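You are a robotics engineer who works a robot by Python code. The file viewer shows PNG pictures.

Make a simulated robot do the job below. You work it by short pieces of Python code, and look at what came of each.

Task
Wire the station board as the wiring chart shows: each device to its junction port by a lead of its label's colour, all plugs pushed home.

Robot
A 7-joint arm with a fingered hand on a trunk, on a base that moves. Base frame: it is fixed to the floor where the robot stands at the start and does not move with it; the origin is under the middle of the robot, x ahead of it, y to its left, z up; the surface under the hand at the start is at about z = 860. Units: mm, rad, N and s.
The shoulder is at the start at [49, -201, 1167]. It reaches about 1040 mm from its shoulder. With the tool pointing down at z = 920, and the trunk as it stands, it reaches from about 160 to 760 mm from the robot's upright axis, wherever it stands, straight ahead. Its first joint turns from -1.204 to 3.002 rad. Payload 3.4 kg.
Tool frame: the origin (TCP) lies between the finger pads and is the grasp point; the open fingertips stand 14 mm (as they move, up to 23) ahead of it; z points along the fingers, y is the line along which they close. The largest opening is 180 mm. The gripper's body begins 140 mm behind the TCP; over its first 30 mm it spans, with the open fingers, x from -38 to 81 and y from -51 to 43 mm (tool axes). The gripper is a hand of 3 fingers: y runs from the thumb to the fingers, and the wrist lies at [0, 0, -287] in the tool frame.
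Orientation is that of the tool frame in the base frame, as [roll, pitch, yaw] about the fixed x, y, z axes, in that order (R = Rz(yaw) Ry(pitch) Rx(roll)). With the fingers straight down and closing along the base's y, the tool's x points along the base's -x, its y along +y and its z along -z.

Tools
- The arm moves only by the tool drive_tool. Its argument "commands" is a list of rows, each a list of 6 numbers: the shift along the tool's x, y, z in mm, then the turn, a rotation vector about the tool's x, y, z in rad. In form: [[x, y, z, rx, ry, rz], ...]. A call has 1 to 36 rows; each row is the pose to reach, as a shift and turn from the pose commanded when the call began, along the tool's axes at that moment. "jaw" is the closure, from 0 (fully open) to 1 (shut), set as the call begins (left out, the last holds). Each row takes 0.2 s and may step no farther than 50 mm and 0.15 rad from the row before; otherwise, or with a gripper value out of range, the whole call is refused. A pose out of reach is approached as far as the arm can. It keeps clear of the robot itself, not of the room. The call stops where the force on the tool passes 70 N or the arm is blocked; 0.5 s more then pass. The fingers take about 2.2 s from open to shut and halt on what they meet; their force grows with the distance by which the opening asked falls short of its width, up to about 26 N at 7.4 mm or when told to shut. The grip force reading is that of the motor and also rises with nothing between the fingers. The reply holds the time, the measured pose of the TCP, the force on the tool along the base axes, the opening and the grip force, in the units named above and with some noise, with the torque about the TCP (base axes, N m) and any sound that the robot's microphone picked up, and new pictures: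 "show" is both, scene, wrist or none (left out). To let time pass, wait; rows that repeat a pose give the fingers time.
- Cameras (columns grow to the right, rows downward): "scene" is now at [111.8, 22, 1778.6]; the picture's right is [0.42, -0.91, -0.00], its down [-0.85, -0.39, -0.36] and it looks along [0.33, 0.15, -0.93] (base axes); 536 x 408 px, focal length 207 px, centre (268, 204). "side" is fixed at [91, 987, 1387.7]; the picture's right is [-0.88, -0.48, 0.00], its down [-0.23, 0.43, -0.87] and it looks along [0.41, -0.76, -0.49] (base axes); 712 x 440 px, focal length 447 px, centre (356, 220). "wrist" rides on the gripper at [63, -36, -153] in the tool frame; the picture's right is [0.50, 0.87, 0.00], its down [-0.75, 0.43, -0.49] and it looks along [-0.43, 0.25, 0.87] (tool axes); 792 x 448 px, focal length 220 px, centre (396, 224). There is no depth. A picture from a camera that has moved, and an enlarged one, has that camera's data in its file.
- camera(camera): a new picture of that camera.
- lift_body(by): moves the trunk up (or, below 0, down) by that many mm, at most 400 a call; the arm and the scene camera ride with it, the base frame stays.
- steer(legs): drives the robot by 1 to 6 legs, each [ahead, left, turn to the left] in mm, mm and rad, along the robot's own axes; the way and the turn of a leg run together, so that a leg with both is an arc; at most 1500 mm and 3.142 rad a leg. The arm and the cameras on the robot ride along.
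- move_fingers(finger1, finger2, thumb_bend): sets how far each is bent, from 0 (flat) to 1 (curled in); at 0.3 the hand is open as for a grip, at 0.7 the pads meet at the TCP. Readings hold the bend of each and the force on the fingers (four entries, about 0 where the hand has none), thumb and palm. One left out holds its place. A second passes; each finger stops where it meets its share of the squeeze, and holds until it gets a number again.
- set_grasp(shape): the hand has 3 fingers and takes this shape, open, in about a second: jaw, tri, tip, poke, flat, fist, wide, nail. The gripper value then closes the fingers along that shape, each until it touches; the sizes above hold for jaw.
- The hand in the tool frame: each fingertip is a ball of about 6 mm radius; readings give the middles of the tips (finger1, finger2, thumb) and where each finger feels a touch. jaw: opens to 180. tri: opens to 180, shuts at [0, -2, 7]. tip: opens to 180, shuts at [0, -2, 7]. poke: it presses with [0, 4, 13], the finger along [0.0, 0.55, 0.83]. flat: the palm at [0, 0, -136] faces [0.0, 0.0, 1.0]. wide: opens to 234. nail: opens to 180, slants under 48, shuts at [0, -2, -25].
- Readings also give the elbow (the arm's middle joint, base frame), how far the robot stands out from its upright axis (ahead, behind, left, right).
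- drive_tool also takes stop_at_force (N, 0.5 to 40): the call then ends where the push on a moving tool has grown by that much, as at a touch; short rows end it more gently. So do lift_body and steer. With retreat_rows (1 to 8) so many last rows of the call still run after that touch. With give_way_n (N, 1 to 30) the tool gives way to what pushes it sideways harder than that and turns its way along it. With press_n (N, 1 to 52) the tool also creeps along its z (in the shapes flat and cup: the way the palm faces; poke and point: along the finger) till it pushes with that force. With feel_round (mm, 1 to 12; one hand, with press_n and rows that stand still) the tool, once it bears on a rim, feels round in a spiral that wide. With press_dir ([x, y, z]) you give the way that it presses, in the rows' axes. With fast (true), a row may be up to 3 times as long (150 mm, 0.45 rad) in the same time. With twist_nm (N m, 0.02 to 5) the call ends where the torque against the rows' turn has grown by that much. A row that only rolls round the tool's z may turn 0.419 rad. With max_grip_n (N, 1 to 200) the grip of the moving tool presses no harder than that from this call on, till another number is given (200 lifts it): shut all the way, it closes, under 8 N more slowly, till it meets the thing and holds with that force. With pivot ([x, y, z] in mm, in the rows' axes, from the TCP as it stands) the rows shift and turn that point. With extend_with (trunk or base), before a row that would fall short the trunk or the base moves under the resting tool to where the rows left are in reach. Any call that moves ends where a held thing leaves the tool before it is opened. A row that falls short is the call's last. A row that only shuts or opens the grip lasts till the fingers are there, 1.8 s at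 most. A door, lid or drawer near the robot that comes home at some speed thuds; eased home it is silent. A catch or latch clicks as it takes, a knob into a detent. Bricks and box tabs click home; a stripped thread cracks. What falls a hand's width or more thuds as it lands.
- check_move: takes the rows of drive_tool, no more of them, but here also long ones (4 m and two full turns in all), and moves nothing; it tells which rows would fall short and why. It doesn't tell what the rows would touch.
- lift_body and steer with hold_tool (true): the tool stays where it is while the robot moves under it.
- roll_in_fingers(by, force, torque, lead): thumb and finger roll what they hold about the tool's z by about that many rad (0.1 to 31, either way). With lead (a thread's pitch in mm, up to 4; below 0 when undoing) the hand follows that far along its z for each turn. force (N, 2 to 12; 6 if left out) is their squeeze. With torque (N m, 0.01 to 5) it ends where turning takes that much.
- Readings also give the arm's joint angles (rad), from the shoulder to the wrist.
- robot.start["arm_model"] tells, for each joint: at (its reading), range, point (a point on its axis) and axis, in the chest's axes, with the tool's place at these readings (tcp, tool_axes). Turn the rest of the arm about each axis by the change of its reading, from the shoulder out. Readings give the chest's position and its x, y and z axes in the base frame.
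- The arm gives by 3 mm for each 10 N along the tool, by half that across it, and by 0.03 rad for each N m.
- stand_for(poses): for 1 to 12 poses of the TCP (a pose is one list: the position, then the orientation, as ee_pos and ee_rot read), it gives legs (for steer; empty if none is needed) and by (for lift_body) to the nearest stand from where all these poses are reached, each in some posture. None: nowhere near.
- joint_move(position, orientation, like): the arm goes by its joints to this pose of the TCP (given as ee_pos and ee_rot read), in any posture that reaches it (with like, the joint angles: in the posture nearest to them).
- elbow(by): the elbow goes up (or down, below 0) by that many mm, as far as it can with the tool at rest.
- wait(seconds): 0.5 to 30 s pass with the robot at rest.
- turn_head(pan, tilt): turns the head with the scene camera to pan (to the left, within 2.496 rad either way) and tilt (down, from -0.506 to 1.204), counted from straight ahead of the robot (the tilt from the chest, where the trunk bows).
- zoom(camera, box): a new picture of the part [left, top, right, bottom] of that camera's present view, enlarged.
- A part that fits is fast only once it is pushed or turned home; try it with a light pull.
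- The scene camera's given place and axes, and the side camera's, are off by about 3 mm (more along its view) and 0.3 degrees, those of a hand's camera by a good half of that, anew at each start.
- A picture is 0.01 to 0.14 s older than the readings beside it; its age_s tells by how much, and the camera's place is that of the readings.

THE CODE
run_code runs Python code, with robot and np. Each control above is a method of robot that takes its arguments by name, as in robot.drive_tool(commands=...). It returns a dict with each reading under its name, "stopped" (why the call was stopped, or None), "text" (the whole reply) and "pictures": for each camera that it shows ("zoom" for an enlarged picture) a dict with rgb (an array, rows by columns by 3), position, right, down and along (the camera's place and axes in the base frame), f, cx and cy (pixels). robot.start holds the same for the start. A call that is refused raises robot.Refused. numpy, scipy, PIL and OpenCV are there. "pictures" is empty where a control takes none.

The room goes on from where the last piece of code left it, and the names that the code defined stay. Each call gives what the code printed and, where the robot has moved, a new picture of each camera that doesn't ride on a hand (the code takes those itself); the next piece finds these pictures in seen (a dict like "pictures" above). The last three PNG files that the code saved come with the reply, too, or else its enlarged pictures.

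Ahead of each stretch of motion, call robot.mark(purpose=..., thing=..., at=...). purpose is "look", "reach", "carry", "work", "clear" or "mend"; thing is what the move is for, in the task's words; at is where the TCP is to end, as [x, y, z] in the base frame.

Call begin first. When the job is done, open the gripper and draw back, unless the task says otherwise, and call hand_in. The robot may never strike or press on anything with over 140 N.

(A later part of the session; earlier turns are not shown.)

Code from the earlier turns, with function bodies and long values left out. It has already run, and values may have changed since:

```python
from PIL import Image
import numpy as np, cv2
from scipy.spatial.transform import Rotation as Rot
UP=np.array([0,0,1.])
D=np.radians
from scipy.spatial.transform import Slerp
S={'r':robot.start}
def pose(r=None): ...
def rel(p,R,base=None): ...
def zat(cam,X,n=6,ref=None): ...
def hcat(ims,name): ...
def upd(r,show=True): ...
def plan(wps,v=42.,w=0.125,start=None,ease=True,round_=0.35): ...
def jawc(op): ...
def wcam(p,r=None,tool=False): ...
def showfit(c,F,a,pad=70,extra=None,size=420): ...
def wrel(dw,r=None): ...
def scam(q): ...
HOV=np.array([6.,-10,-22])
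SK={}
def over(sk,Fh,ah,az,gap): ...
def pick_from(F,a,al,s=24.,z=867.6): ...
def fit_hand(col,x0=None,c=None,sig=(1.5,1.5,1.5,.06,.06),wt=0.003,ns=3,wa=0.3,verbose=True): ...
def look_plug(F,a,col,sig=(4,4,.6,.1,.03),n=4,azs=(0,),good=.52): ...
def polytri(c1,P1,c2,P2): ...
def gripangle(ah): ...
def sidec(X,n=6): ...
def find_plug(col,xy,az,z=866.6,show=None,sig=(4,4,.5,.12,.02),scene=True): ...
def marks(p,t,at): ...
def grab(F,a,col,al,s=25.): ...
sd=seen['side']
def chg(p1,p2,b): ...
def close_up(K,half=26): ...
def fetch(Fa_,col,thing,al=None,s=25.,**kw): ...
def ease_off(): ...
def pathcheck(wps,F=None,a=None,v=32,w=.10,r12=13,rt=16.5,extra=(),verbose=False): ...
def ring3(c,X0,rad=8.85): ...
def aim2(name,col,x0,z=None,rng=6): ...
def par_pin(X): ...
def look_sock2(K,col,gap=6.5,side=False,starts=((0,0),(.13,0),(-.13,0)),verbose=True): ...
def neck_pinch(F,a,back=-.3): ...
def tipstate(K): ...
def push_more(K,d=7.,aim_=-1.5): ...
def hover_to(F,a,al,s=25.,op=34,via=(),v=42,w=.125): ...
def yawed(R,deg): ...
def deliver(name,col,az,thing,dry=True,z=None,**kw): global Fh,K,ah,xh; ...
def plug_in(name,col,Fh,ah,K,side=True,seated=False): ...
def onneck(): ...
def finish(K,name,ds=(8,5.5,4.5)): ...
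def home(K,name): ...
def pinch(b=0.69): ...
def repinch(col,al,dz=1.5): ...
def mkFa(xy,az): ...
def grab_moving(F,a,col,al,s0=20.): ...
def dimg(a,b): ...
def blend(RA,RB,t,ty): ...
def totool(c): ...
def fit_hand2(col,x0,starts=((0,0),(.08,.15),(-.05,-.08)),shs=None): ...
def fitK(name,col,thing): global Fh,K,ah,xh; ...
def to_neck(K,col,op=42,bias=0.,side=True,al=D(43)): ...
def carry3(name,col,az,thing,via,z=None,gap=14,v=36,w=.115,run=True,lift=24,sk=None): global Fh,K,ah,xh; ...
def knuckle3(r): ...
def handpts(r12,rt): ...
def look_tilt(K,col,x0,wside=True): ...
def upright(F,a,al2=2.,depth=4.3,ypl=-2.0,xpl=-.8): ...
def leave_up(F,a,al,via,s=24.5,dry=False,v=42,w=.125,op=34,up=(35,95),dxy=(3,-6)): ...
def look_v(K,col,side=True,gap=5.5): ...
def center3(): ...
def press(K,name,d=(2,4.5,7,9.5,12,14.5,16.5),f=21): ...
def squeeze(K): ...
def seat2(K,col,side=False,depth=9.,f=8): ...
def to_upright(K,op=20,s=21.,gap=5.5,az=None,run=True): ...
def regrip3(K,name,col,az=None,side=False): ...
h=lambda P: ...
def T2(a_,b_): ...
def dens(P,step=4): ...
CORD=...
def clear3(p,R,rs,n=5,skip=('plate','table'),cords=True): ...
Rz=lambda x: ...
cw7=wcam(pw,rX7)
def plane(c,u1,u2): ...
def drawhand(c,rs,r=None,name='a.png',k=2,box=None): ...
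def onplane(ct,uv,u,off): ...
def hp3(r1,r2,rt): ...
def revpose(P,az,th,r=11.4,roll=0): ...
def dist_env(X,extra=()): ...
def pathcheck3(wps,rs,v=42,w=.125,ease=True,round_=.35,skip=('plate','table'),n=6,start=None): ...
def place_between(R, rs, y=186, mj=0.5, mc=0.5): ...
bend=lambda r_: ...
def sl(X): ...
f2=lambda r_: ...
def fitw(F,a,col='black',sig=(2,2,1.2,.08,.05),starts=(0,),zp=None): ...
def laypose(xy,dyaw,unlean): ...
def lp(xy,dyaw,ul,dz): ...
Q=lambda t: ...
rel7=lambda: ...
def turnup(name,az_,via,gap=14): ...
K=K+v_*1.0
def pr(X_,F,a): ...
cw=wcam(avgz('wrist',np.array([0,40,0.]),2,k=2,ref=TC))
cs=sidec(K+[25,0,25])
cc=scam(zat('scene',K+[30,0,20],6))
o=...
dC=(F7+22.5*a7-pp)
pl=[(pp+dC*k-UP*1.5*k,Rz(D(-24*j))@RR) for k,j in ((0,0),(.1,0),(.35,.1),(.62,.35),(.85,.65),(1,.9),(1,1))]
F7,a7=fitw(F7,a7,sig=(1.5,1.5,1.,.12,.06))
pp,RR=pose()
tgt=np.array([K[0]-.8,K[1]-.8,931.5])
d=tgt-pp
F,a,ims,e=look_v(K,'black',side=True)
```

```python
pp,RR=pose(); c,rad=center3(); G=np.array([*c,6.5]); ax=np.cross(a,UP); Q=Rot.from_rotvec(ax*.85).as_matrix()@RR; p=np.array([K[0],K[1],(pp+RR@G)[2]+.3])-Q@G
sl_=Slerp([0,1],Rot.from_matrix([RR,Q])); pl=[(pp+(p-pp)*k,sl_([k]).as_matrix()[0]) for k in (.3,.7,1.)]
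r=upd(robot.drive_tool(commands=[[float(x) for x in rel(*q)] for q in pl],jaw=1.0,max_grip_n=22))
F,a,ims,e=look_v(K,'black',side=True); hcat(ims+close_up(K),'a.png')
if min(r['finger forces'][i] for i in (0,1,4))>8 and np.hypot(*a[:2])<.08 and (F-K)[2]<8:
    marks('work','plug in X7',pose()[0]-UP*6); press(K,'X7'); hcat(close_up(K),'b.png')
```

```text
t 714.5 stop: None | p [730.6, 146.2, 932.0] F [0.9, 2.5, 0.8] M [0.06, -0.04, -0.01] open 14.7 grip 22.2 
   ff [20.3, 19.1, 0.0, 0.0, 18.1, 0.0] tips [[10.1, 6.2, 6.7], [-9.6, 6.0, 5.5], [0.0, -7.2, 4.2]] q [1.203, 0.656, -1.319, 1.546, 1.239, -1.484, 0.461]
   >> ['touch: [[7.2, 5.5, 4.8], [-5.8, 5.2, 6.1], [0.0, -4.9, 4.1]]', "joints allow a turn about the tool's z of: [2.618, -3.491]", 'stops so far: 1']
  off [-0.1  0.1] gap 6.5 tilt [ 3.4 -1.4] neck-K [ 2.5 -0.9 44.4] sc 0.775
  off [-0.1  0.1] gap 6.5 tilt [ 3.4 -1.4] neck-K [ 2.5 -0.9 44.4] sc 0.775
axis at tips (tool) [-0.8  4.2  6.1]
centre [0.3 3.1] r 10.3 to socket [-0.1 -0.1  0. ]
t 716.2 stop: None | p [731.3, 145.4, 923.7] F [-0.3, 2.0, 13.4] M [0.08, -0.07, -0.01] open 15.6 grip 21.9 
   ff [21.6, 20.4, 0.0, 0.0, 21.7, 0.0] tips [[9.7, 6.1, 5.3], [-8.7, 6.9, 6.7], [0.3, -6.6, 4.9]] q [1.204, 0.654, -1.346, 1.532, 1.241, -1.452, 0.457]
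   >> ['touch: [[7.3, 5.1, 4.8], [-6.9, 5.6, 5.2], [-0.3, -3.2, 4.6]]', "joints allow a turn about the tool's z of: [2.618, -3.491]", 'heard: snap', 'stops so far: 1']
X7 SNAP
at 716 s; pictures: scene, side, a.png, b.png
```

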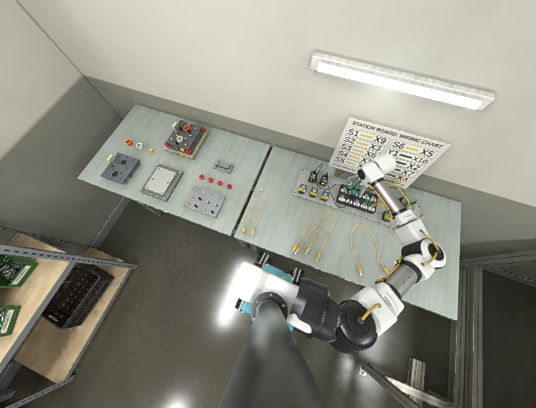

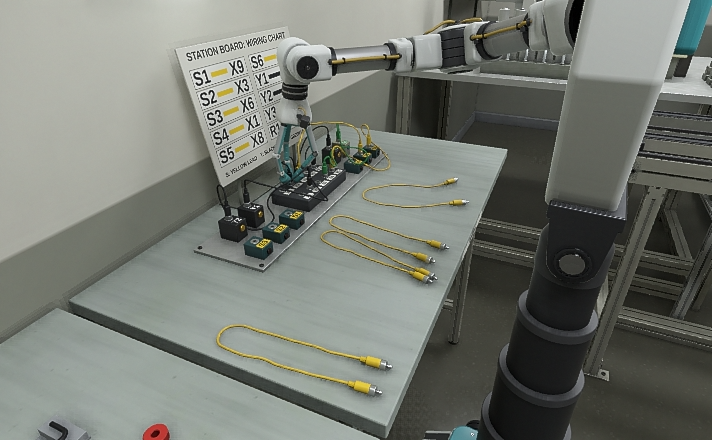

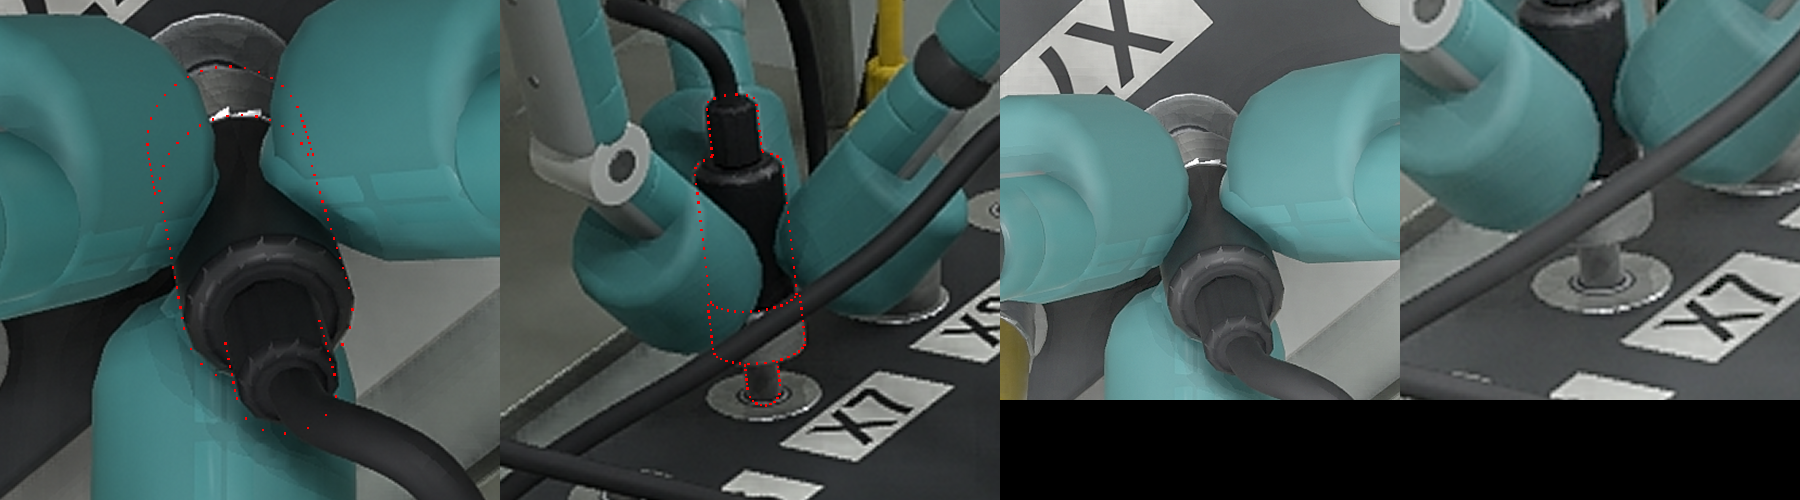

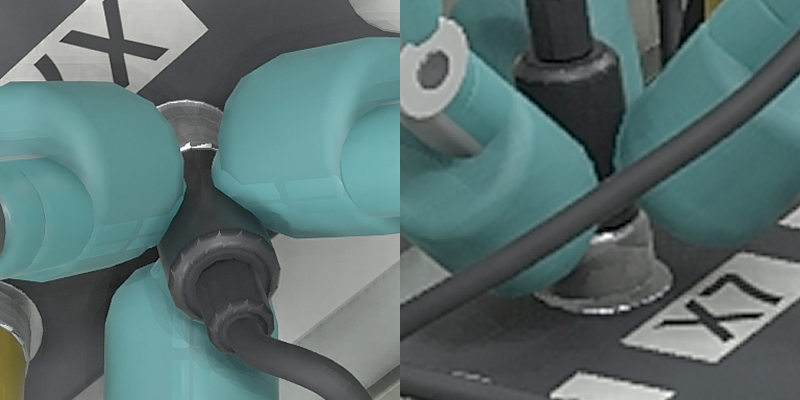

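```python
def cordview(X=None):
    pp,RR=pose(); X=pp if X is None else X
    cw=wcam(robot.camera(camera='wrist')['pictures']['wrist']); cs=sidec(X+UP*30,5)
    Image.fromarray((255*(cw['rgb']/255.)**.75).astype(np.uint8)).resize((1584,896),Image.LANCZOS).save('a.png')
    Image.fromarray((255*(cs['rgb']/255.)**.7).astype(np.uint8)).resize((1424,880),Image.LANCZOS).save('b.png'); return cw,cs
cw,cs=cordview()
```

```text
at 716 s; pictures: a.png, b.png
```

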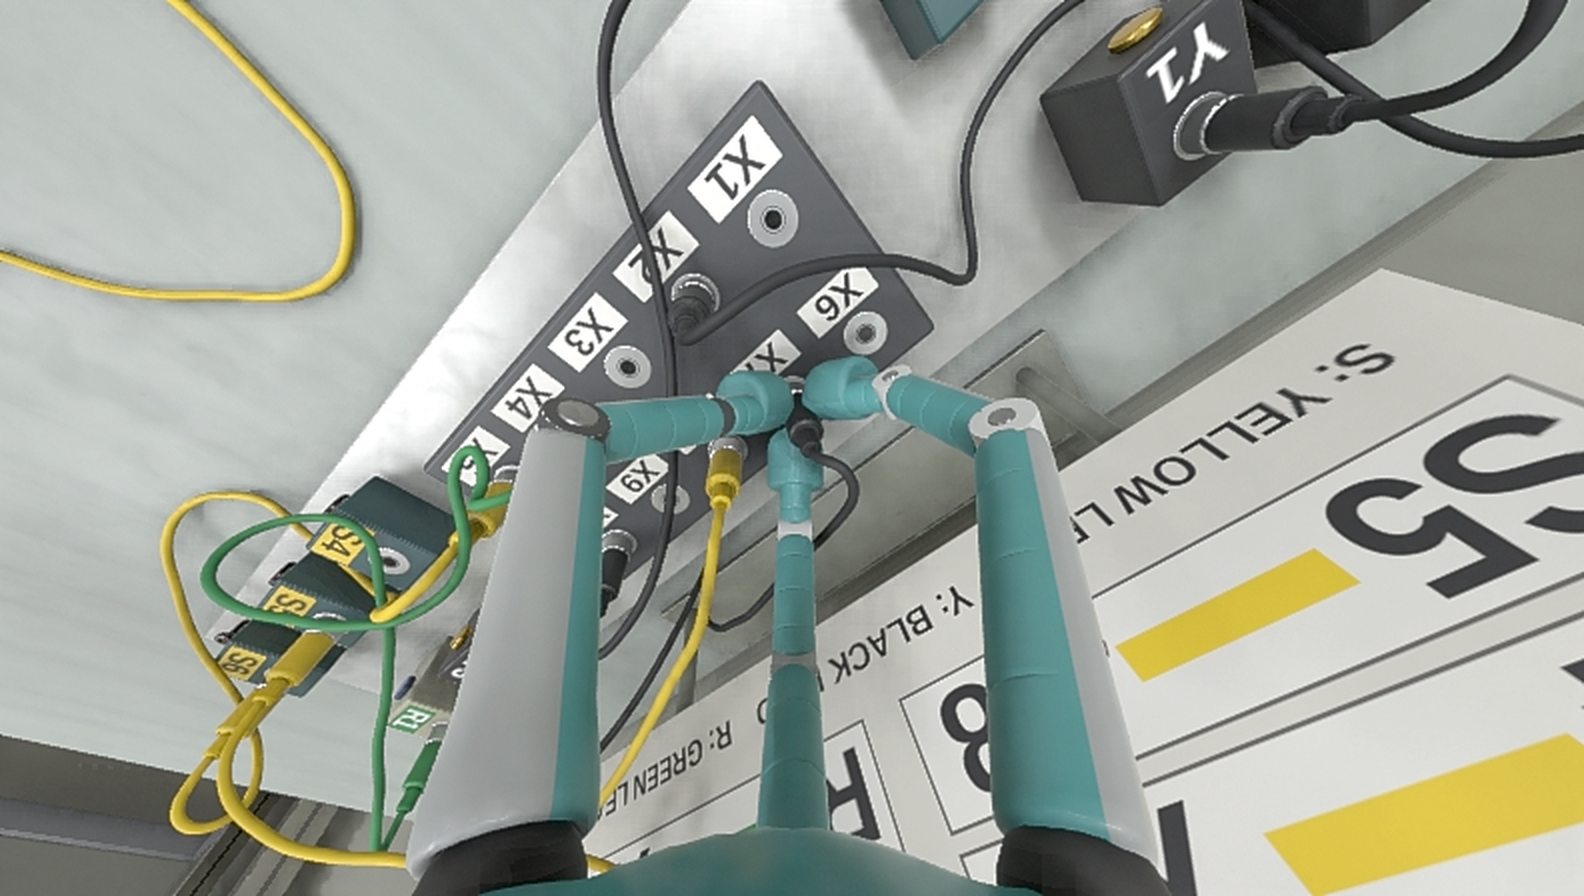

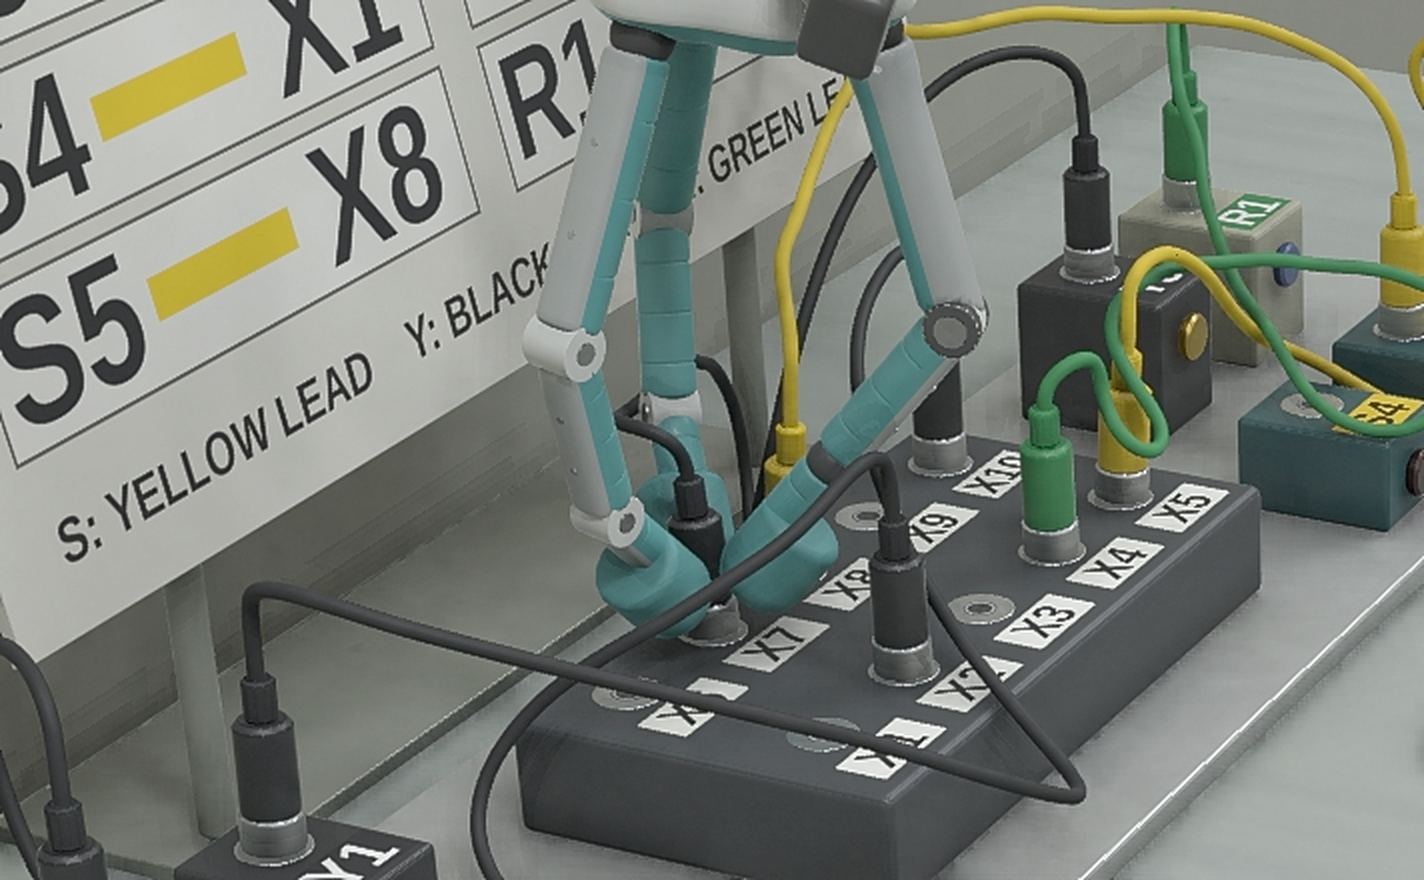

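```python
def release_go(wps,op=28,v=42,w=.125,round_=.25):
    pp,RR=pose(); Fz=max(S['r']['force'][2],0); off=UP*.62*Fz*(Fz>2)
    pl=[(pp-off*.6,RR),(pp-off*.2,RR)]+plan(wps,v,w,round_=round_)
    return upd(robot.drive_tool(commands=[[float(x) for x in rel(p+off,R)] for p,R in pl],jaw=jawc(op),max_grip_n=10))
def leave2(F,a,via,al=D(42),s=24.5,dry=False,op=28,up=(35,95),dxy=(0,0)):
    pp,RR=pose(); p,R=pick_from(F,a,al,s=s,z=867.3); hv=p+R@HOV; d=-R[:,2]
    wps=[(pp+UP*6,RR),(pp+[dxy[0],dxy[1],up[0]],RR),(pp+[dxy[0]*1.5,dxy[1]*1.5,up[1]],blend(RR,R,.03,.03))]+[(np.array(x[:3],float),blend(RR,R,*x[3:])) for x in via]+[(hv+d*30+UP*8,blend(RR,R,.97,.97)),(hv,R)]
    if dry: return pathcheck3(wps+[(p,R)],(6.3+op/2,)*3,round_=.25)
    return release_go(wps,op)
CORD['cX7']=[(734,148,941),(736,150,948),(745,158,951),(757,156,949),(770,135,940),(790,100,928),(817,50,915)]
FA,aA=find_plug('yellow',(321,194),177)
via=[(670,165,1035,.18,.18),(520,185,1000,.6,.6)]
pl=leave2(FA,aA,via,dry=True,dxy=(-2,0))
marks('reach','yellow lead for S1-X9, first plug',pick_from(FA,aA,D(42))[0])
r=leave2(FA,aA,via,dxy=(-2,0))
F,a,sc,c=look_plug(FA,aA,'yellow'); showfit(c,F,a,size=400,pad=300).save('a.png')
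cS=zat('side',[715,110,940],6,ref=sd); Image.fromarray(cS['rgb']).resize((1424,880),Image.LANCZOS).save('b.png')
```

```text
yellow mid [320.7 195.3 865.4] az 176.3 el -0.4 sc 1.00 [8.9 3.2]
15 rows; [(3.0, 'cX10@132', 'th_3', 0.0), (5.0, 'plugX7', 'f1_0', 0.0), (5.7, 'cX7@16', 'f1_0', 0.04), (13.3, 'plugX2', 'th_3', 0.0), (13.3, 'plugX8', 'f2_2', 0.0), (14.9, 'cX2@8', 'th_5', 0.0)] every row is in reach
t 720.0 stop: None | p [340.1, 202.2, 902.4] F [0.0, -0.1, -1.5] M [-0.01, 0.01, 0.02] open 29.1 grip 0.0 
   ff [0.1, 0.0, 0.1, 0.1, 0.0, 0.0] tips [[18.5, 10.1, 7.3], [-19.1, 9.8, 7.1], [0.3, -19.6, 6.8]] q [1.182, 0.763, -1.616, 1.95, 1.99, -1.656, 1.258]
   >> ["joints allow a turn about the tool's z of: [2.269, -4.363]", 'stops so far: 1']
plug mid [319.98 194.03 866.58] az/el [176.72   1.28] sc 0.50 1
at 720 s; pictures: scene, side, a.png, b.png
```

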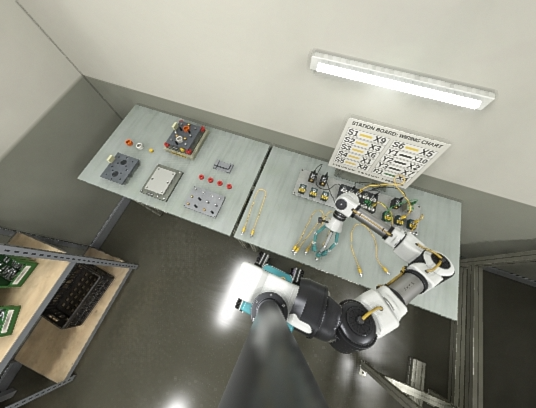

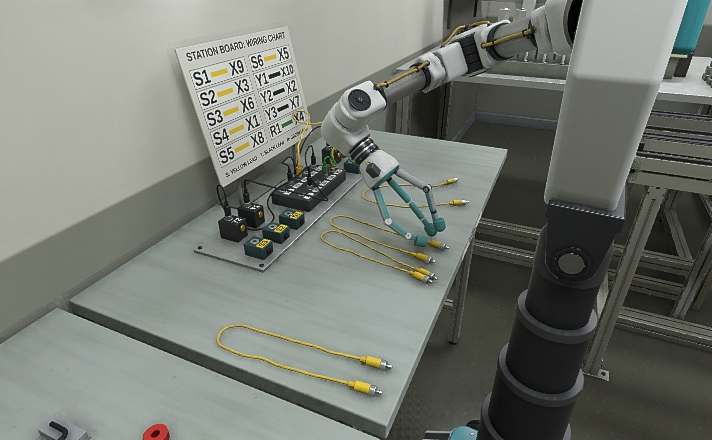

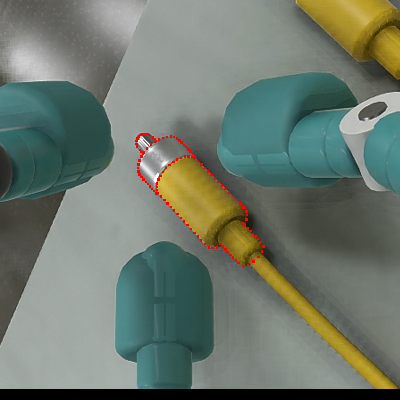

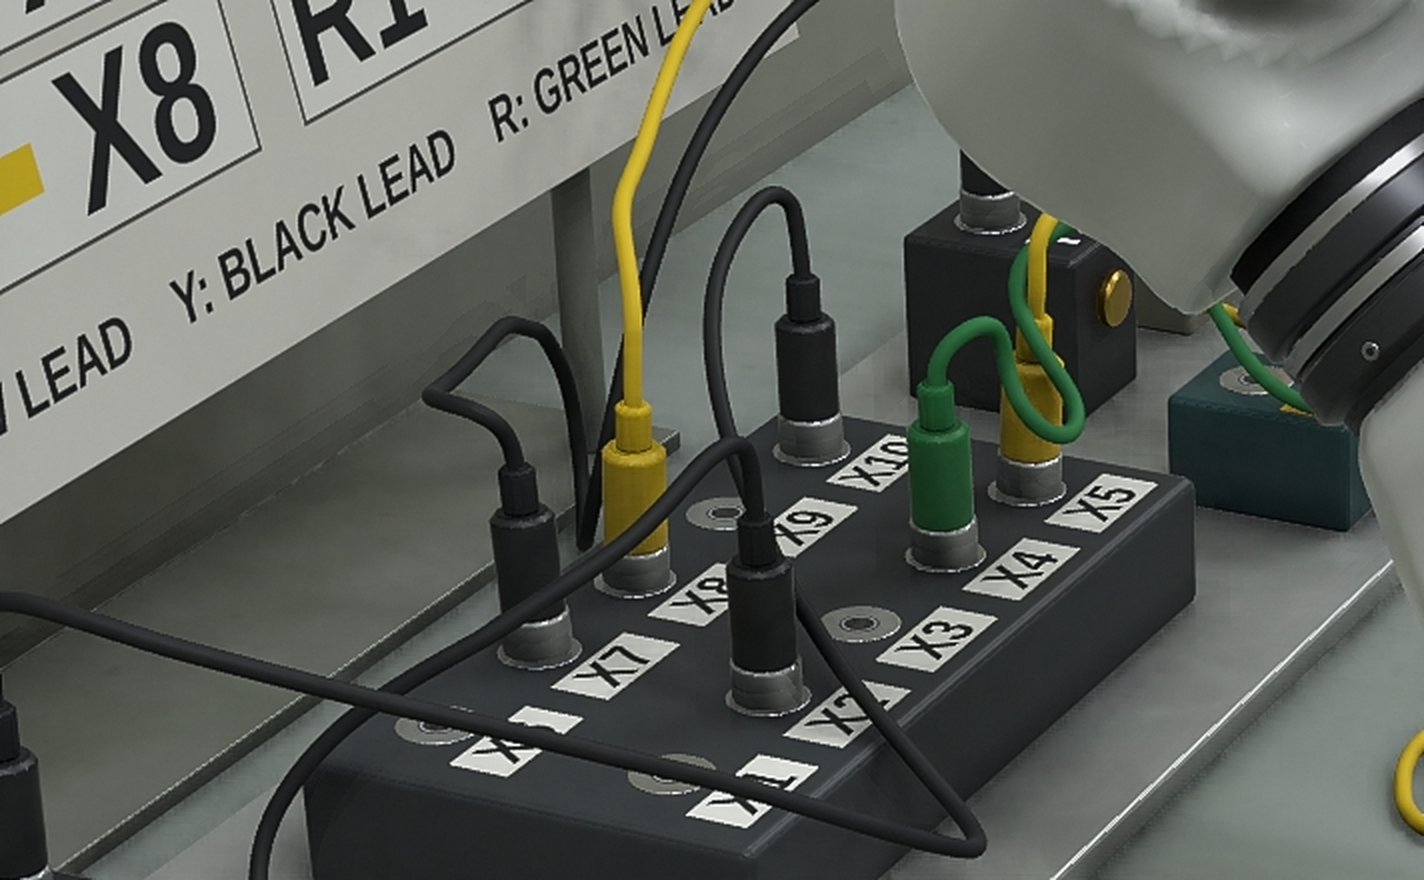

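```python
cS2=sidec(np.array([715,110,940.]))
o=polytri(cS2,h([(803,260),(795,205),(775,192),(745,212),(720,265),(712,340),(722,420),(745,490),(800,600),(850,680),(900,752),(960,825)]),cw,h([(598,660),(625,635),(650,585),(668,520),(675,440),(672,360),(662,290),(640,220),(618,160),(604,90),(608,20)]))
xh,Fh,ah,ga=grab(F,a,'yellow',D(42),s=24.5)
```

```text
(401.5, 130.0) [[643.9, 175.5, 1012.4, 0.8]]
(397.5, 102.5) [[645.1, 175.6, 1023.4, 2.5]]
(387.5, 96.0) [[747.2, 33.4, 962.4, -0.1], [648.9, 176.5, 1025.7, 0.0]]
(372.5, 106.0) [[742.9, 51.8, 964.4, -0.1], [663.9, 165.3, 1015.4, 0.0]]
(360.0, 132.5) [[718.1, 97.9, 971.8, -0.0], [701.2, 121.9, 983.0, 0.0]]
(356.0, 170.0) [[720.8, 98.6, 954.5, -1.9]]
(361.0, 210.0) [[735.1, 76.4, 925.0, -0.5]]
(372.5, 245.0) [[817.4, -48.4, 844.0, -0.0], [711.5, 102.9, 923.0, 0.0]]
(400.0, 300.0) [[957.6, -274.8, 692.6, -0.0], [679.5, 130.6, 914.8, 0.1]]
(425.0, 340.0) [[1064.1, -458.9, 564.6, -0.4], [660.9, 140.9, 904.7, 0.1]]
(450.0, 376.0) [[1195.8, -689.3, 406.2, -0.0], [645.7, 146.1, 893.6, 0.1]]
(480.0, 412.5) [[1404.6, -1058.8, 157.4, -0.5], [626.7, 153.6, 884.5, 0.0]]
t 722.9 stop: stopped in row 12: the force on the tool changed by as much as was asked; the commanded pose now lies on the row's line, as far along as the tool got | p [328.6, 193.2, 877.1] F [0.0, 0.6, 0.3] M [-0.01, 0.0, -0.02] open 18.5 grip 0.0 
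   ff [0.6, 0.4, 0.0, 0.0, 0.0, 0.0] tips [[13.4, 8.3, 6.8], [-14.0, 7.7, 6.9], [0.0, -15.0, 6.9]] q [1.143, 0.782, -1.637, 1.965, 1.927, -1.623, 1.234]
   >> ['touch: [[11.8, 11.0, 15.4], [-12.3, 11.1, 14.5], -]', "joints allow a turn about the tool's z of: [2.094, -4.189]", 'stops so far: 1', "stopped in row 12: the force on the tool changed by as much as was asked; the commanded pose now lies on the row's line, as far along as the tool got"]
tips [[329.9, 206.5, 866.3], [327.9, 179.2, 866.8]]
t 724.5 stop: None | p [328.8, 193.3, 877.2] F [0.5, -0.1, 2.2] M [0.04, 0.02, 0.0] open 9.9 grip 6.1 
   ff [7.6, 5.7, 0.0, 0.1, 0.0, 0.0] tips [[12.2, 6.0, 8.8], [-9.9, 5.2, 8.5], [0.0, -15.0, 6.9]] q [1.143, 0.782, -1.637, 1.965, 1.927, -1.623, 1.234]
   >> ['mean force: [0.11, 0.23, 1.01]', 'touch: [[8.9, 6.6, 11.3], [-5.8, 5.1, 9.1], -]', 'stops so far: 1']
[[327.0, 205.6, 866.8], [325.4, 183.6, 867.7]]
hand fit [0.59 6.31 9.91] yaw/al [-0.65 40.75] s_pinch 24.5 high 1.4 sc 0.410 tip [  0.2  -15.55  35.29] others [([-0.7, 40.8], 0.41)]
grip angle (18.0, 22.1)
at 725 s; pictures: scene, side, a.png
```

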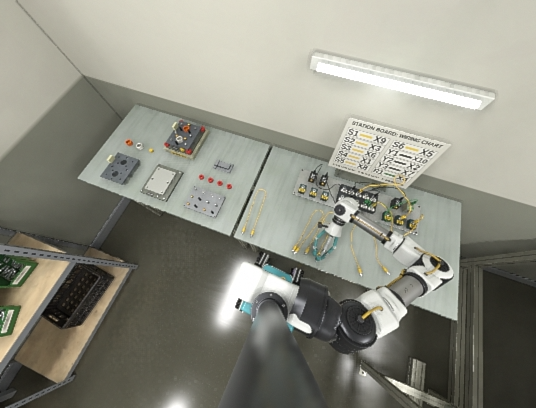

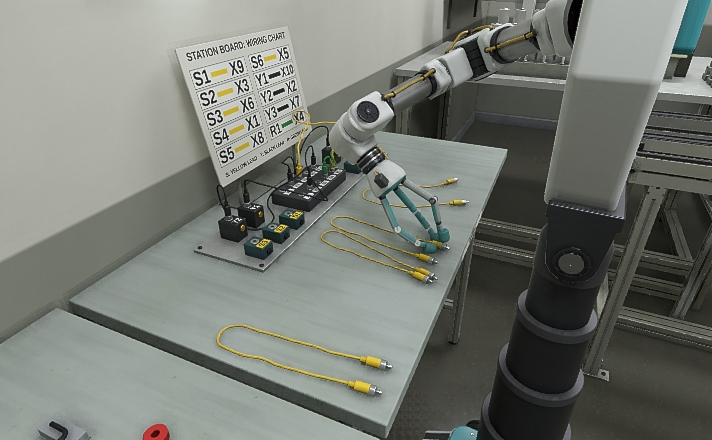

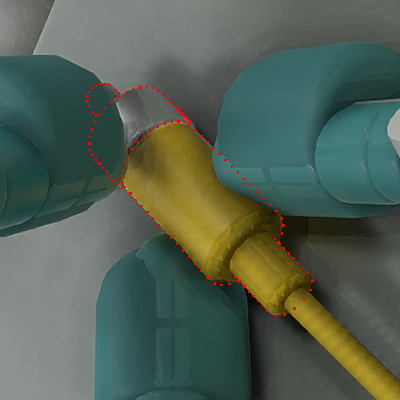

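```python
o=polytri(cc,h([(835,515),(845,503),(825,490),(790,485),(740,487),(700,496),(660,510),(600,540),(550,570),(500,612),(450,662),(410,692),(385,697),(350,680)]),cw,h([(560,690),(598,660),(625,635),(650,585),(668,520),(675,440),(672,360),(662,290),(640,220),(618,160),(604,90),(608,20),(620,0)]))
o=polytri(cw7,h([(610,508),(660,509),(740,516),(770,522),(830,536),(870,550)]),cw,h([(560,690),(598,660),(625,635),(650,585),(668,520),(675,440),(672,360),(662,290),(640,220),(618,160),(604,90),(608,20),(620,0)]))
print('green'); o=polytri(cS2,h([(937,380),(945,345),(985,320),(1005,350),(1015,400),(1045,435),(1075,430),(1070,390),(1035,340),(1015,290),(1030,245)]),cc,h([(690,612),(710,605),(735,620),(737,635),(718,652),(716,672),(740,683),(770,665),(800,640),(835,628),(880,645),(930,690)]))
```

```text
(417.5, 257.5) [[778.6, 9.1, 896.4, -0.1]]
(422.5, 251.5) [[770.7, 14.6, 920.5, -0.1]]
(412.5, 245.0) [[733.8, 44.3, 980.4, 0.0], [756.3, 32.9, 946.2, -0.0]]
(395.0, 242.5) [[745.5, 50.9, 956.6, -0.0]]
(370.0, 243.5) [[737.1, 69.8, 954.2, -0.1]]
(350.0, 248.0) [[728.6, 83.2, 949.5, -0.2]]
(330.0, 255.0) [[719.9, 95.2, 941.2, -0.1]]
(300.0, 270.0) [[703.4, 111.8, 926.7, -0.1]]
(275.0, 285.0) [[686.6, 125.3, 915.2, -0.1]]
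(250.0, 306.0) [[666.9, 136.2, 898.0, -0.0]]
(225.0, 331.0) [[639.7, 147.5, 886.9, -0.1]]
(205.0, 346.0) [[619.2, 159.3, 884.8, -0.1]]
(192.5, 348.5) [[610.6, 169.5, 887.9, -0.2]]
(175.0, 340.0) [[608.1, 187.7, 895.8, -5.5]]
(305.0, 254.0) [[614.7, 163.2, 886.5, 0.1]]
(330.0, 254.5) [[643.3, 148.5, 898.3, 0.1]]
(370.0, 258.0) [[683.6, 128.8, 919.8, 0.2]]
(385.0, 261.0) [[694.2, 120.2, 925.0, 0.1]]
(415.0, 268.0) [[712.8, 102.9, 933.8, 0.3]]
(435.0, 275.0) [[723.4, 91.1, 940.5, 0.0]]
green
(468.5, 190.0) [[686.6, 63.0, 939.1, -0.9]]
(472.5, 172.5) [[682.0, 66.4, 949.4, -2.2]]
(492.5, 160.0) [[675.3, 60.3, 954.3, 0.0]]
(502.5, 175.0) [[676.3, 50.9, 943.8, 0.1], [701.7, 10.2, 924.7, -0.0], [709.8, -2.7, 918.6, 0.0]]
(507.5, 200.0) [[675.4, 48.9, 931.5, 0.0], [694.9, 17.6, 916.4, -0.1], [723.1, -27.8, 894.5, 0.3]]
(522.5, 217.5) [[668.1, 48.5, 924.5, 0.0], [683.2, 23.9, 912.4, -0.1], [726.9, -47.2, 877.5, 0.2]]
(537.5, 215.0) [[663.9, 42.6, 924.3, 0.0], [669.8, 32.9, 919.6, -0.1], [723.6, -56.1, 876.3, 0.3]]
(535.0, 195.0) [[658.9, 52.6, 938.4, 0.0], [672.3, 30.4, 927.8, -0.1], [717.1, -43.4, 892.6, 0.2]]
(517.5, 170.0) [[666.9, 53.5, 948.9, 0.1], [685.7, 23.1, 934.7, -0.2], [711.5, -18.9, 915.1, 0.1]]
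(507.5, 145.0) [[669.1, 57.6, 961.5, 0.0]]
(515.0, 122.5) [[662.3, 61.9, 974.4, 0.1]]
at 725 s; pictures: none, as the robot has not moved
```

```python
CORD['cX10']=[(743.5,29,941),(745,30,954),(747,36,960),(745,50,958),(737,70,953),(729,83,947),(718,97,937),(703,112,927),(685,127,917),(665,138,902),(641,148,892),(617,161,886),(609,175,890),(618,217,915)]
cc=scam(zat('scene',[690,-50,930],6)); cc['position']=np.array(cc['position'])+[-3.6,6.3,0]; cs=sidec(np.array([690,-50,940.]))
Image.fromarray((255*(cs['rgb']/255.)**.8).astype(np.uint8)).resize((1424,880),Image.LANCZOS).save('a.png')
Image.fromarray((255*(cc['rgb']/255.)**.8).astype(np.uint8)).resize((1072,816),Image.LANCZOS).save('b.png')
```

```text
at 728 s; pictures: a.png, b.png
```

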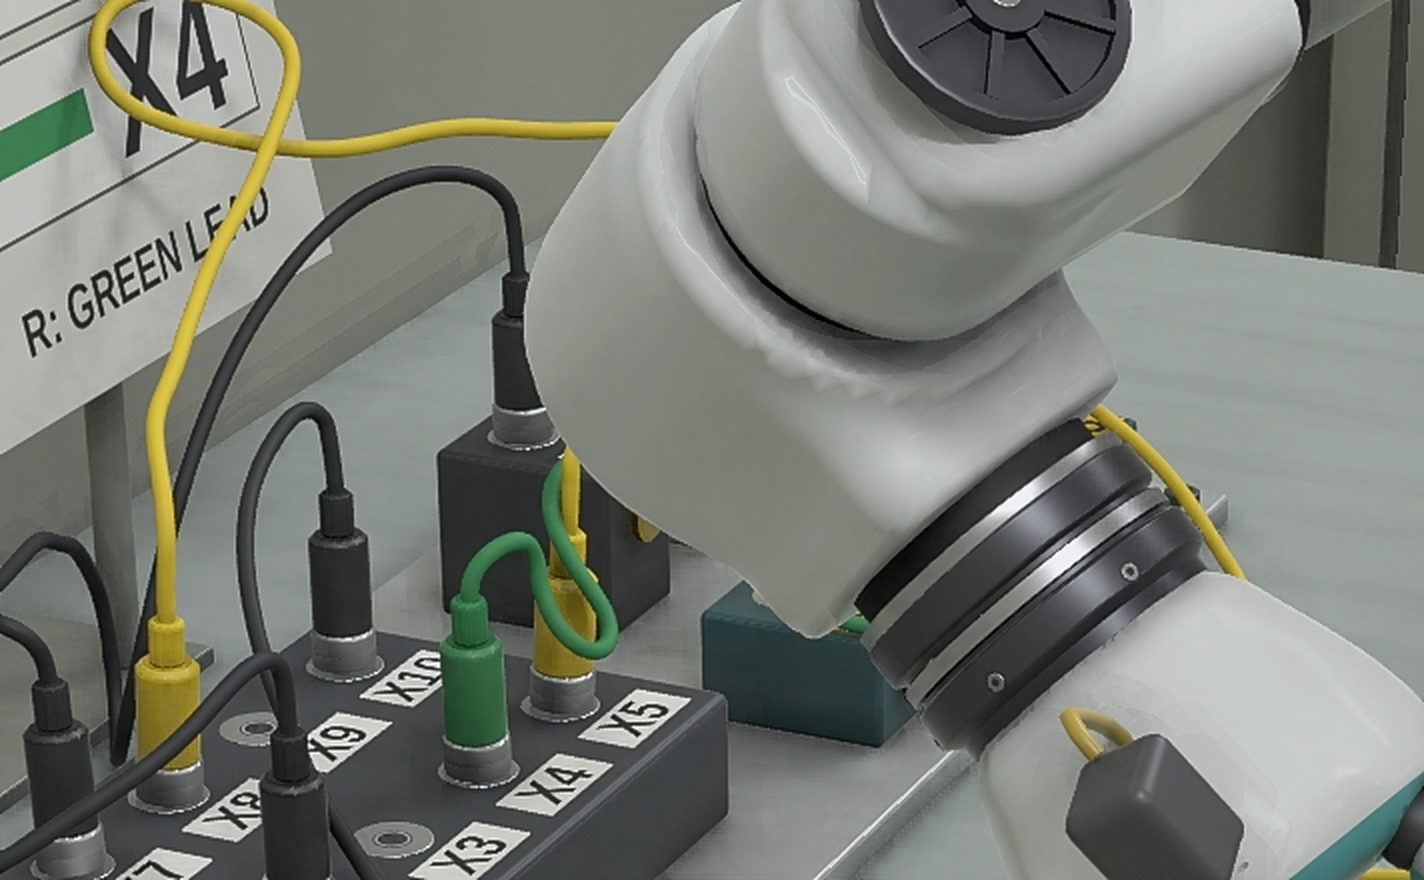

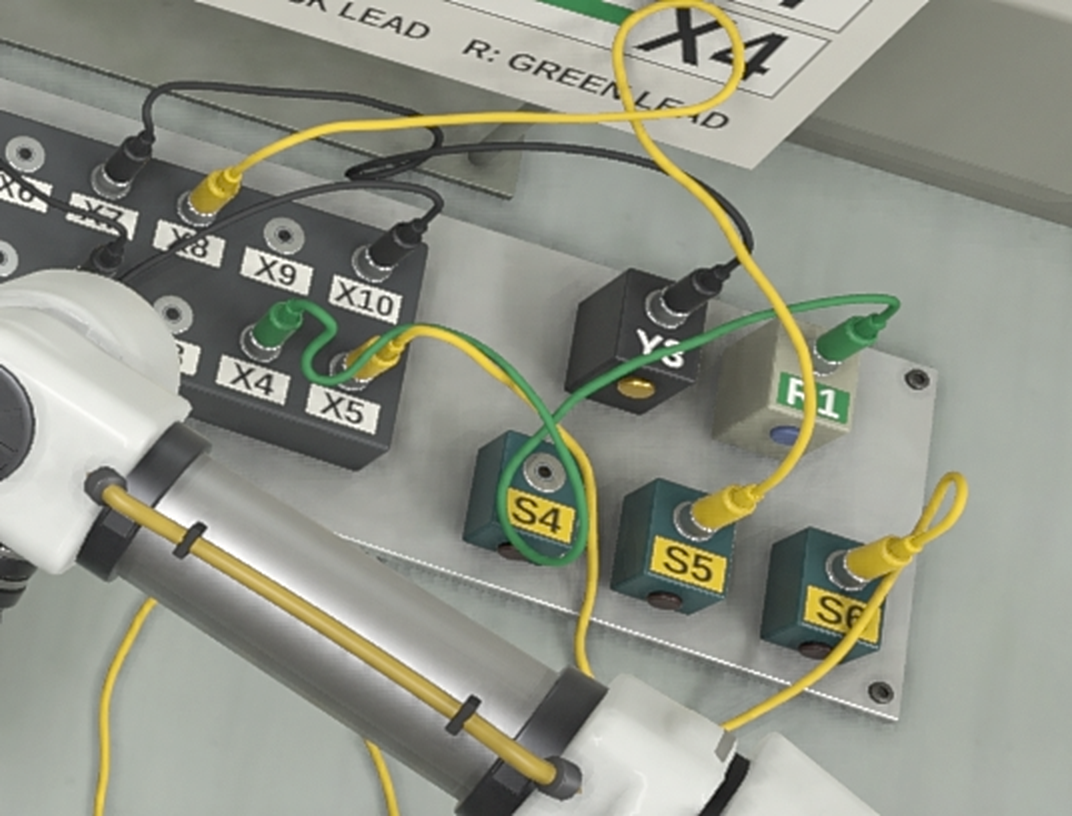

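```python
print('yellow X5'); o=polytri(cc,h([(402,340),(420,331),(450,338),(490,367),(530,405),(565,435),(587,470),(592,520),(590,590)]),cw,h([(470,530),(452,555),(420,590),(385,614),(372,610),(368,585),(345,565),(310,540),(280,508),(240,495),(190,505),(168,545)]))
print('green'); o=polytri(cc,h([(310,305),(332,328),(310,358),(330,381),(365,355),(400,328),(440,332),(490,360),(530,400),(565,445),(583,500),(570,555),(530,550),(505,500),(525,450),(570,405),(640,365),(730,325)]),cw,h([(510,495),(470,505),(482,480),(475,452),(455,465),(455,510),(462,560),(445,595),(400,620),(330,628),(260,615),(215,590),(212,560),(250,528),(310,518),(355,535),(378,580),(388,640),(380,720),(378,840)]))
```

```text
yellow X5
(201.0, 170.0) [[684.9, 20.3, 942.1, 0.1], [667.7, 30.4, 971.5, -0.1]]
(210.0, 165.5) [[683.9, 19.1, 956.2, 0.0], [674.0, 25.0, 972.8, -0.1]]
(225.0, 169.0) [[681.7, 9.4, 963.4, 0.1], [680.6, 10.0, 965.3, -0.0]]
(245.0, 183.5) [[685.4, -15.4, 947.0, 0.0], [683.3, -14.0, 950.5, -0.0]]
(265.0, 202.5) [[693.5, -47.5, 915.5, 0.0], [682.5, -39.9, 934.5, -0.1]]
(282.5, 217.5) [[698.5, -73.7, 893.5, 0.2], [683.9, -63.1, 919.0, -0.1]]
(293.5, 235.0) [[703.6, -99.6, 862.4, 0.1], [681.6, -82.8, 901.6, -0.1]]
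(296.0, 260.0) [[709.5, -130.3, 808.8, 0.1], [668.0, -96.7, 885.8, -0.2]]
(295.0, 295.0) [[642.8, -109.3, 871.5, -0.1]]
green
(155.0, 152.5) [[677.5, 64.3, 954.1, 0.0], [672.9, 66.7, 962.0, -0.1], [669.9, 68.2, 967.0, 0.1], [646.8, 80.2, 1006.5, -0.0], [653.4, 76.8, 995.1, 0.1]]
(166.0, 164.0) [[679.3, 48.5, 939.7, 0.0], [674.9, 50.8, 947.2, -0.1], [671.6, 52.7, 952.9, 0.2], [645.3, 67.0, 998.3, -0.0], [653.1, 62.7, 984.9, 0.0]]
(155.0, 179.0) [[667.6, 50.3, 929.0, -0.0], [664.4, 52.0, 934.7, 0.0]]
(165.0, 190.5) [[669.6, 34.5, 913.0, -0.0], [664.6, 37.3, 921.9, 0.0]]
(182.5, 177.5) [[675.2, 30.9, 935.5, 0.1], [643.6, 49.2, 990.7, -0.0], [655.6, 42.3, 969.8, 0.1]]
(200.0, 164.0) [[688.0, 23.6, 945.6, 0.2], [659.0, 40.4, 994.6, -0.0], [672.1, 32.9, 972.6, 0.2]]
(220.0, 166.0) [[693.0, 7.7, 946.2, 0.1], [673.8, 19.2, 978.3, -0.1], [679.7, 15.6, 968.3, 0.2]]
(245.0, 180.0) [[698.1, -20.7, 930.9, 0.0], [682.8, -10.9, 956.8, -0.0], [685.0, -12.3, 953.0, 0.1]]
(265.0, 200.0) [[704.6, -53.0, 900.4, 0.0], [674.9, -32.6, 951.4, -0.1], [685.8, -40.1, 932.7, 0.2]]
(282.5, 222.5) [[709.9, -86.6, 865.3, 0.2], [666.5, -54.7, 941.6, -0.1], [684.6, -68.0, 909.8, 0.3]]
(291.5, 250.0) [[708.4, -116.8, 826.0, 0.3], [648.8, -70.0, 934.8, -0.0], [676.3, -91.6, 884.5, 0.3]]
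(285.0, 277.5) [[695.9, -131.3, 793.5, 0.2], [630.1, -76.8, 919.8, -0.0], [658.2, -100.0, 865.9, 0.1]]
(265.0, 275.0) [[695.4, -117.3, 783.8, -0.2], [686.4, -110.0, 801.2, 0.1], [630.2, -64.8, 910.1, -0.0], [642.2, -74.4, 887.0, 0.1]]
(252.5, 250.0) [[687.5, -79.2, 836.6, 0.5], [633.8, -38.9, 937.2, -0.1], [653.5, -53.7, 900.3, 0.1]]
(262.5, 225.0) [[700.8, -71.2, 863.5, 0.4], [650.3, -34.8, 953.8, -0.1], [673.9, -51.8, 911.7, 0.1]]
(285.0, 202.5) [[693.6, -58.4, 927.7, 0.0]]
(320.0, 182.5) [[712.8, -73.5, 947.1, 0.1]]
(365.0, 162.5) [[735.6, -96.3, 965.2, 0.2]]
at 728 s; pictures: none, as the robot has not moved
```

```python
CORD['cX5']=[(687,23,941),(684,19,956),(681,10,964),(684,-14,949),(683,-40,934),(684,-63,919),(682,-83,902),(668,-97,886),(643,-109,871)]
CORD['cX4']=[(684,63,941),(677,64,954),(676,50,945),(667,50,930),(665,37,922),(675,31,935),(682,26,955),(680,12,967),(684,-12,955),(675,-33,951),(666,-55,942),(649,-70,935),(630,-77,920),(630,-65,910),(650,-50,905),(674,-52,912),(694,-58,928),(713,-73,947),(736,-96,965)]
CORD['cX8']=[(737,107.5,941),(738,107,965),(742,102,985),(750,80,1005),(762,40,1030),(780,-20,1060)]
xh,Fh,ah,c=fit_hand('yellow',x0=xh,ns=1); print(gripangle(ah))
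SK['X9']=np.array([739.8,68.,898.9]); rs=(13,11.5,26)
for az_ in (238,242,246,250): print(az_,clear3(*over(SK['X9'],Fh,ah,D(az_),-3),rs,7,skip=('plate','table')))
Q10,t10=dens(CORD['cX10'],1)
def gaps(xy,az_):
    p,R=over([*xy,0],Fh,ah,D(az_),0); th=(p+R@[0,-26,7])[:2]; m=(t10>20)&(t10<110); q=Q10[m,:2]; tn=np.gradient(q,axis=0); tn/=np.linalg.norm(tn,axis=1)[:,None]; nn=np.c_[tn[:,1],-tn[:,0]]
    f=lambda X:(lambda i:round(float((X-q[i])@nn[i]),1))(np.argmin(np.linalg.norm(q-X,axis=1)))
    return f(np.array(xy)),f(th),f((p+R@[-10,5.5,8])[:2])
for az_ in (225,232,240,246):
    for xy in ((748,71),(747,76),(750,68)): print(az_,xy,'plug/thumb/f2 behind cord by',gaps(xy,az_))
```

```text
hand fit [ 0.65  5.98 10.25] yaw/al [-2.26 38.23] s_pinch 25.0 high 1.3 sc 0.398 tip [ -0.67 -14.73  36.54] others []
(17.3, 22.1)
238 [(-6.8, 'cX5@64', 'th_13'), (-4.8, 'cX4@160', 'th_14'), (2.9, 'cX10@72', 'f1_2'), (7.6, 'J', 'th_0'), (7.8, 'plugX5', 'th_6'), (10.7, 'plugX10', 'th_1'), (19.8, 'cX8@148', 'f2_16')]
242 [(-0.8, 'cX5@68', 'th_13'), (2.1, 'cX4@160', 'th_14'), (4.0, 'cX10@72', 'f1_2'), (7.6, 'J', 'th_0'), (8.3, 'plugX10', 'th_1'), (12.4, 'plugX5', 'th_6'), (17.4, 'cX8@148', 'f2_16')]
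246 [(5.1, 'cX10@72', 'f1_2'), (5.7, 'cX5@68', 'th_13'), (6.0, 'plugX10', 'th_1'), (7.6, 'J', 'th_0'), (9.4, 'cX4@160', 'th_14'), (14.8, 'cX8@152', 'f2_17'), (16.9, 'plugX5', 'th_5')]
250 [(3.6, 'plugX10', 'th_1'), (6.1, 'cX10@68', 'f1_2'), (7.6, 'J', 'th_0'), (12.2, 'cX8@160', 'f2_18'), (12.6, 'cX5@72', 'th_13'), (16.7, 'cX4@160', 'th_14'), (21.1, 'plugX5', 'th_5')]
225 (748, 71) plug/thumb/f2 behind cord by (10.6, -14.4, 13.2)
225 (747, 76) plug/thumb/f2 behind cord by (11.7, -13.4, 14.1)
225 (750, 68) plug/thumb/f2 behind cord by (11.3, -13.6, 13.9)
232 (748, 71) plug/thumb/f2 behind cord by (10.6, -12.9, 14.4)
232 (747, 76) plug/thumb/f2 behind cord by (11.7, -12.0, 15.4)
232 (750, 68) plug/thumb/f2 behind cord by (11.3, -12.1, 15.2)
240 (748, 71) plug/thumb/f2 behind cord by (10.6, -10.8, 15.8)
240 (747, 76) plug/thumb/f2 behind cord by (11.7, -9.8, 16.7)
240 (750, 68) plug/thumb/f2 behind cord by (11.3, -9.3, 16.6)
246 (748, 71) plug/thumb/f2 behind cord by (10.6, -8.5, 16.8)
246 (747, 76) plug/thumb/f2 behind cord by (11.7, -8.0, 17.7)
246 (750, 68) plug/thumb/f2 behind cord by (11.3, -7.0, 17.5)
at 730 s; pictures: 1761_zoom.png
```

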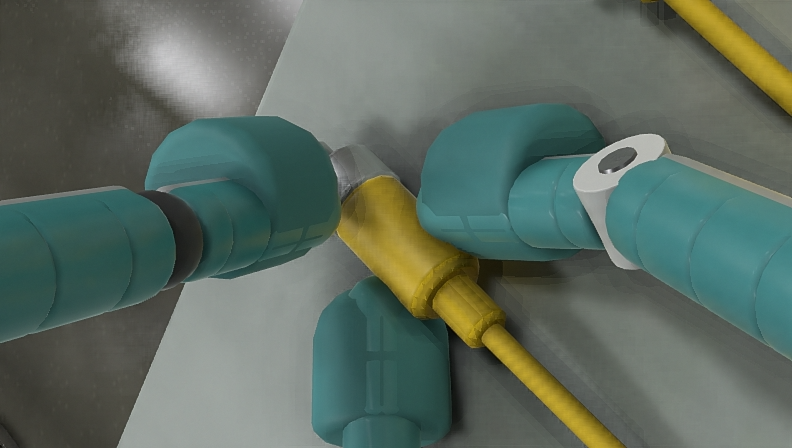

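```python
o=polytri(cw,h([(720,520),(715,570),(709,625),(695,660),(675,695),(640,745),(608,798)]),cc,h([(232,176),(260,157),(295,138),(330,127),(420,119),(560,118),(680,116),(725,100),(738,60)]))
o=polytri(cs,h([(165,600),(160,500),(158,420),(180,360),(215,265),(255,190),(285,120),(290,60),(260,15)]),cc,h([(232,176),(260,157),(295,138),(330,127),(420,119),(560,118),(680,116),(725,100),(738,60),(722,15),(680,3)]))
```

```text
(360.0, 260.0) [[737.6, 103.9, 943.4, -0.2]]
(357.5, 285.0) [[743.9, 96.6, 959.2, -0.1]]
(354.5, 312.5) [[769.1, 70.0, 954.8, -0.0]]
(347.5, 330.0) [[872.7, -47.1, 870.0, -0.0]]
(337.5, 347.5) [[908.4, -105.6, 858.7, -0.1]]
(320.0, 372.5) [[857.8, -75.2, 922.6, -0.0]]
(304.0, 399.0) [[832.8, -62.2, 960.6, -0.0]]
(82.5, 300.0) [[739.9, 102.6, 941.9, -0.1]]
(80.0, 250.0) [[744.7, 95.5, 961.7, -0.1]]
(79.0, 210.0) [[765.5, 65.7, 966.6, -0.0], [859.2, -62.5, 908.5, 0.0], [876.2, -85.8, 897.9, -0.1]]
(90.0, 180.0) [[764.6, 57.2, 978.1, -0.0], [789.7, 22.5, 962.9, 0.0], [863.6, -79.6, 918.3, -0.1]]
(107.5, 132.5) [[843.9, -69.8, 949.5, -0.1]]
(127.5, 95.0) [[730.2, 73.8, 1027.1, -0.0], [756.2, 36.6, 1012.5, 0.0], [819.4, -53.8, 977.1, -0.1]]
(142.5, 60.0) [[718.9, 77.6, 1045.0, -0.0], [736.7, 51.7, 1035.4, 0.0], [803.2, -44.7, 999.3, -0.0]]
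(145.0, 30.0) [[805.0, -50.7, 1012.0, -0.0]]
(130.0, 7.5) [[811.0, -47.9, 1022.8, -0.0]]
at 730 s; pictures: none, as the robot has not moved
```

```python
o=polytri(cw7,h([(866,515),(872,538),(886,556),(920,577),(950,587),(975,595),(1115,675),(1200,738)]),cw,h([(722,505),(720,530),(715,570),(709,625),(695,660),(675,695),(640,745),(608,798),(560,870)]))
o=polytri(cw7,h([(866,515),(872,538),(886,556),(920,577),(950,587),(975,595),(1115,675),(1200,738),(1300,808)]),cs,h([(165,615),(163,550),(160,500),(158,420),(180,360),(215,265),(255,190),(285,120),(290,60),(260,15)]))
```

```text
(433.0, 257.5) [[733.9, 108.0, 942.7, -0.1]]
(436.0, 269.0) [[734.0, 107.6, 955.5, -0.1]]
(443.0, 278.0) [[736.1, 104.8, 963.8, -0.1]]
(460.0, 288.5) [[742.4, 97.5, 972.2, -0.1]]
(475.0, 293.5) [[748.3, 91.0, 975.7, -0.1]]
(487.5, 297.5) [[752.7, 84.0, 976.9, -0.1]]
(557.5, 337.5) [[770.7, 36.0, 988.7, -0.2]]
(600.0, 369.0) [[779.1, 7.0, 999.6, -0.1]]
(433.0, 257.5) [[734.8, 109.7, 945.0, -0.1]]
(436.0, 269.0) [[734.7, 109.2, 957.4, -0.0]]
(443.0, 278.0) [[736.8, 106.3, 965.4, -0.1]]
(460.0, 288.5) [[742.5, 97.8, 972.5, -0.1]]
(475.0, 293.5) [[748.0, 89.9, 974.7, -0.1]]
(487.5, 297.5) [[752.4, 82.7, 975.9, -0.1]]
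(557.5, 337.5) [[770.7, 36.0, 988.7, -0.2]]
(600.0, 369.0) [[779.1, 5.2, 998.9, -0.3]]
(650.0, 404.0) [[789.6, -26.0, 1011.3, -0.1]]
at 730 s; pictures: none, as the robot has not moved
```

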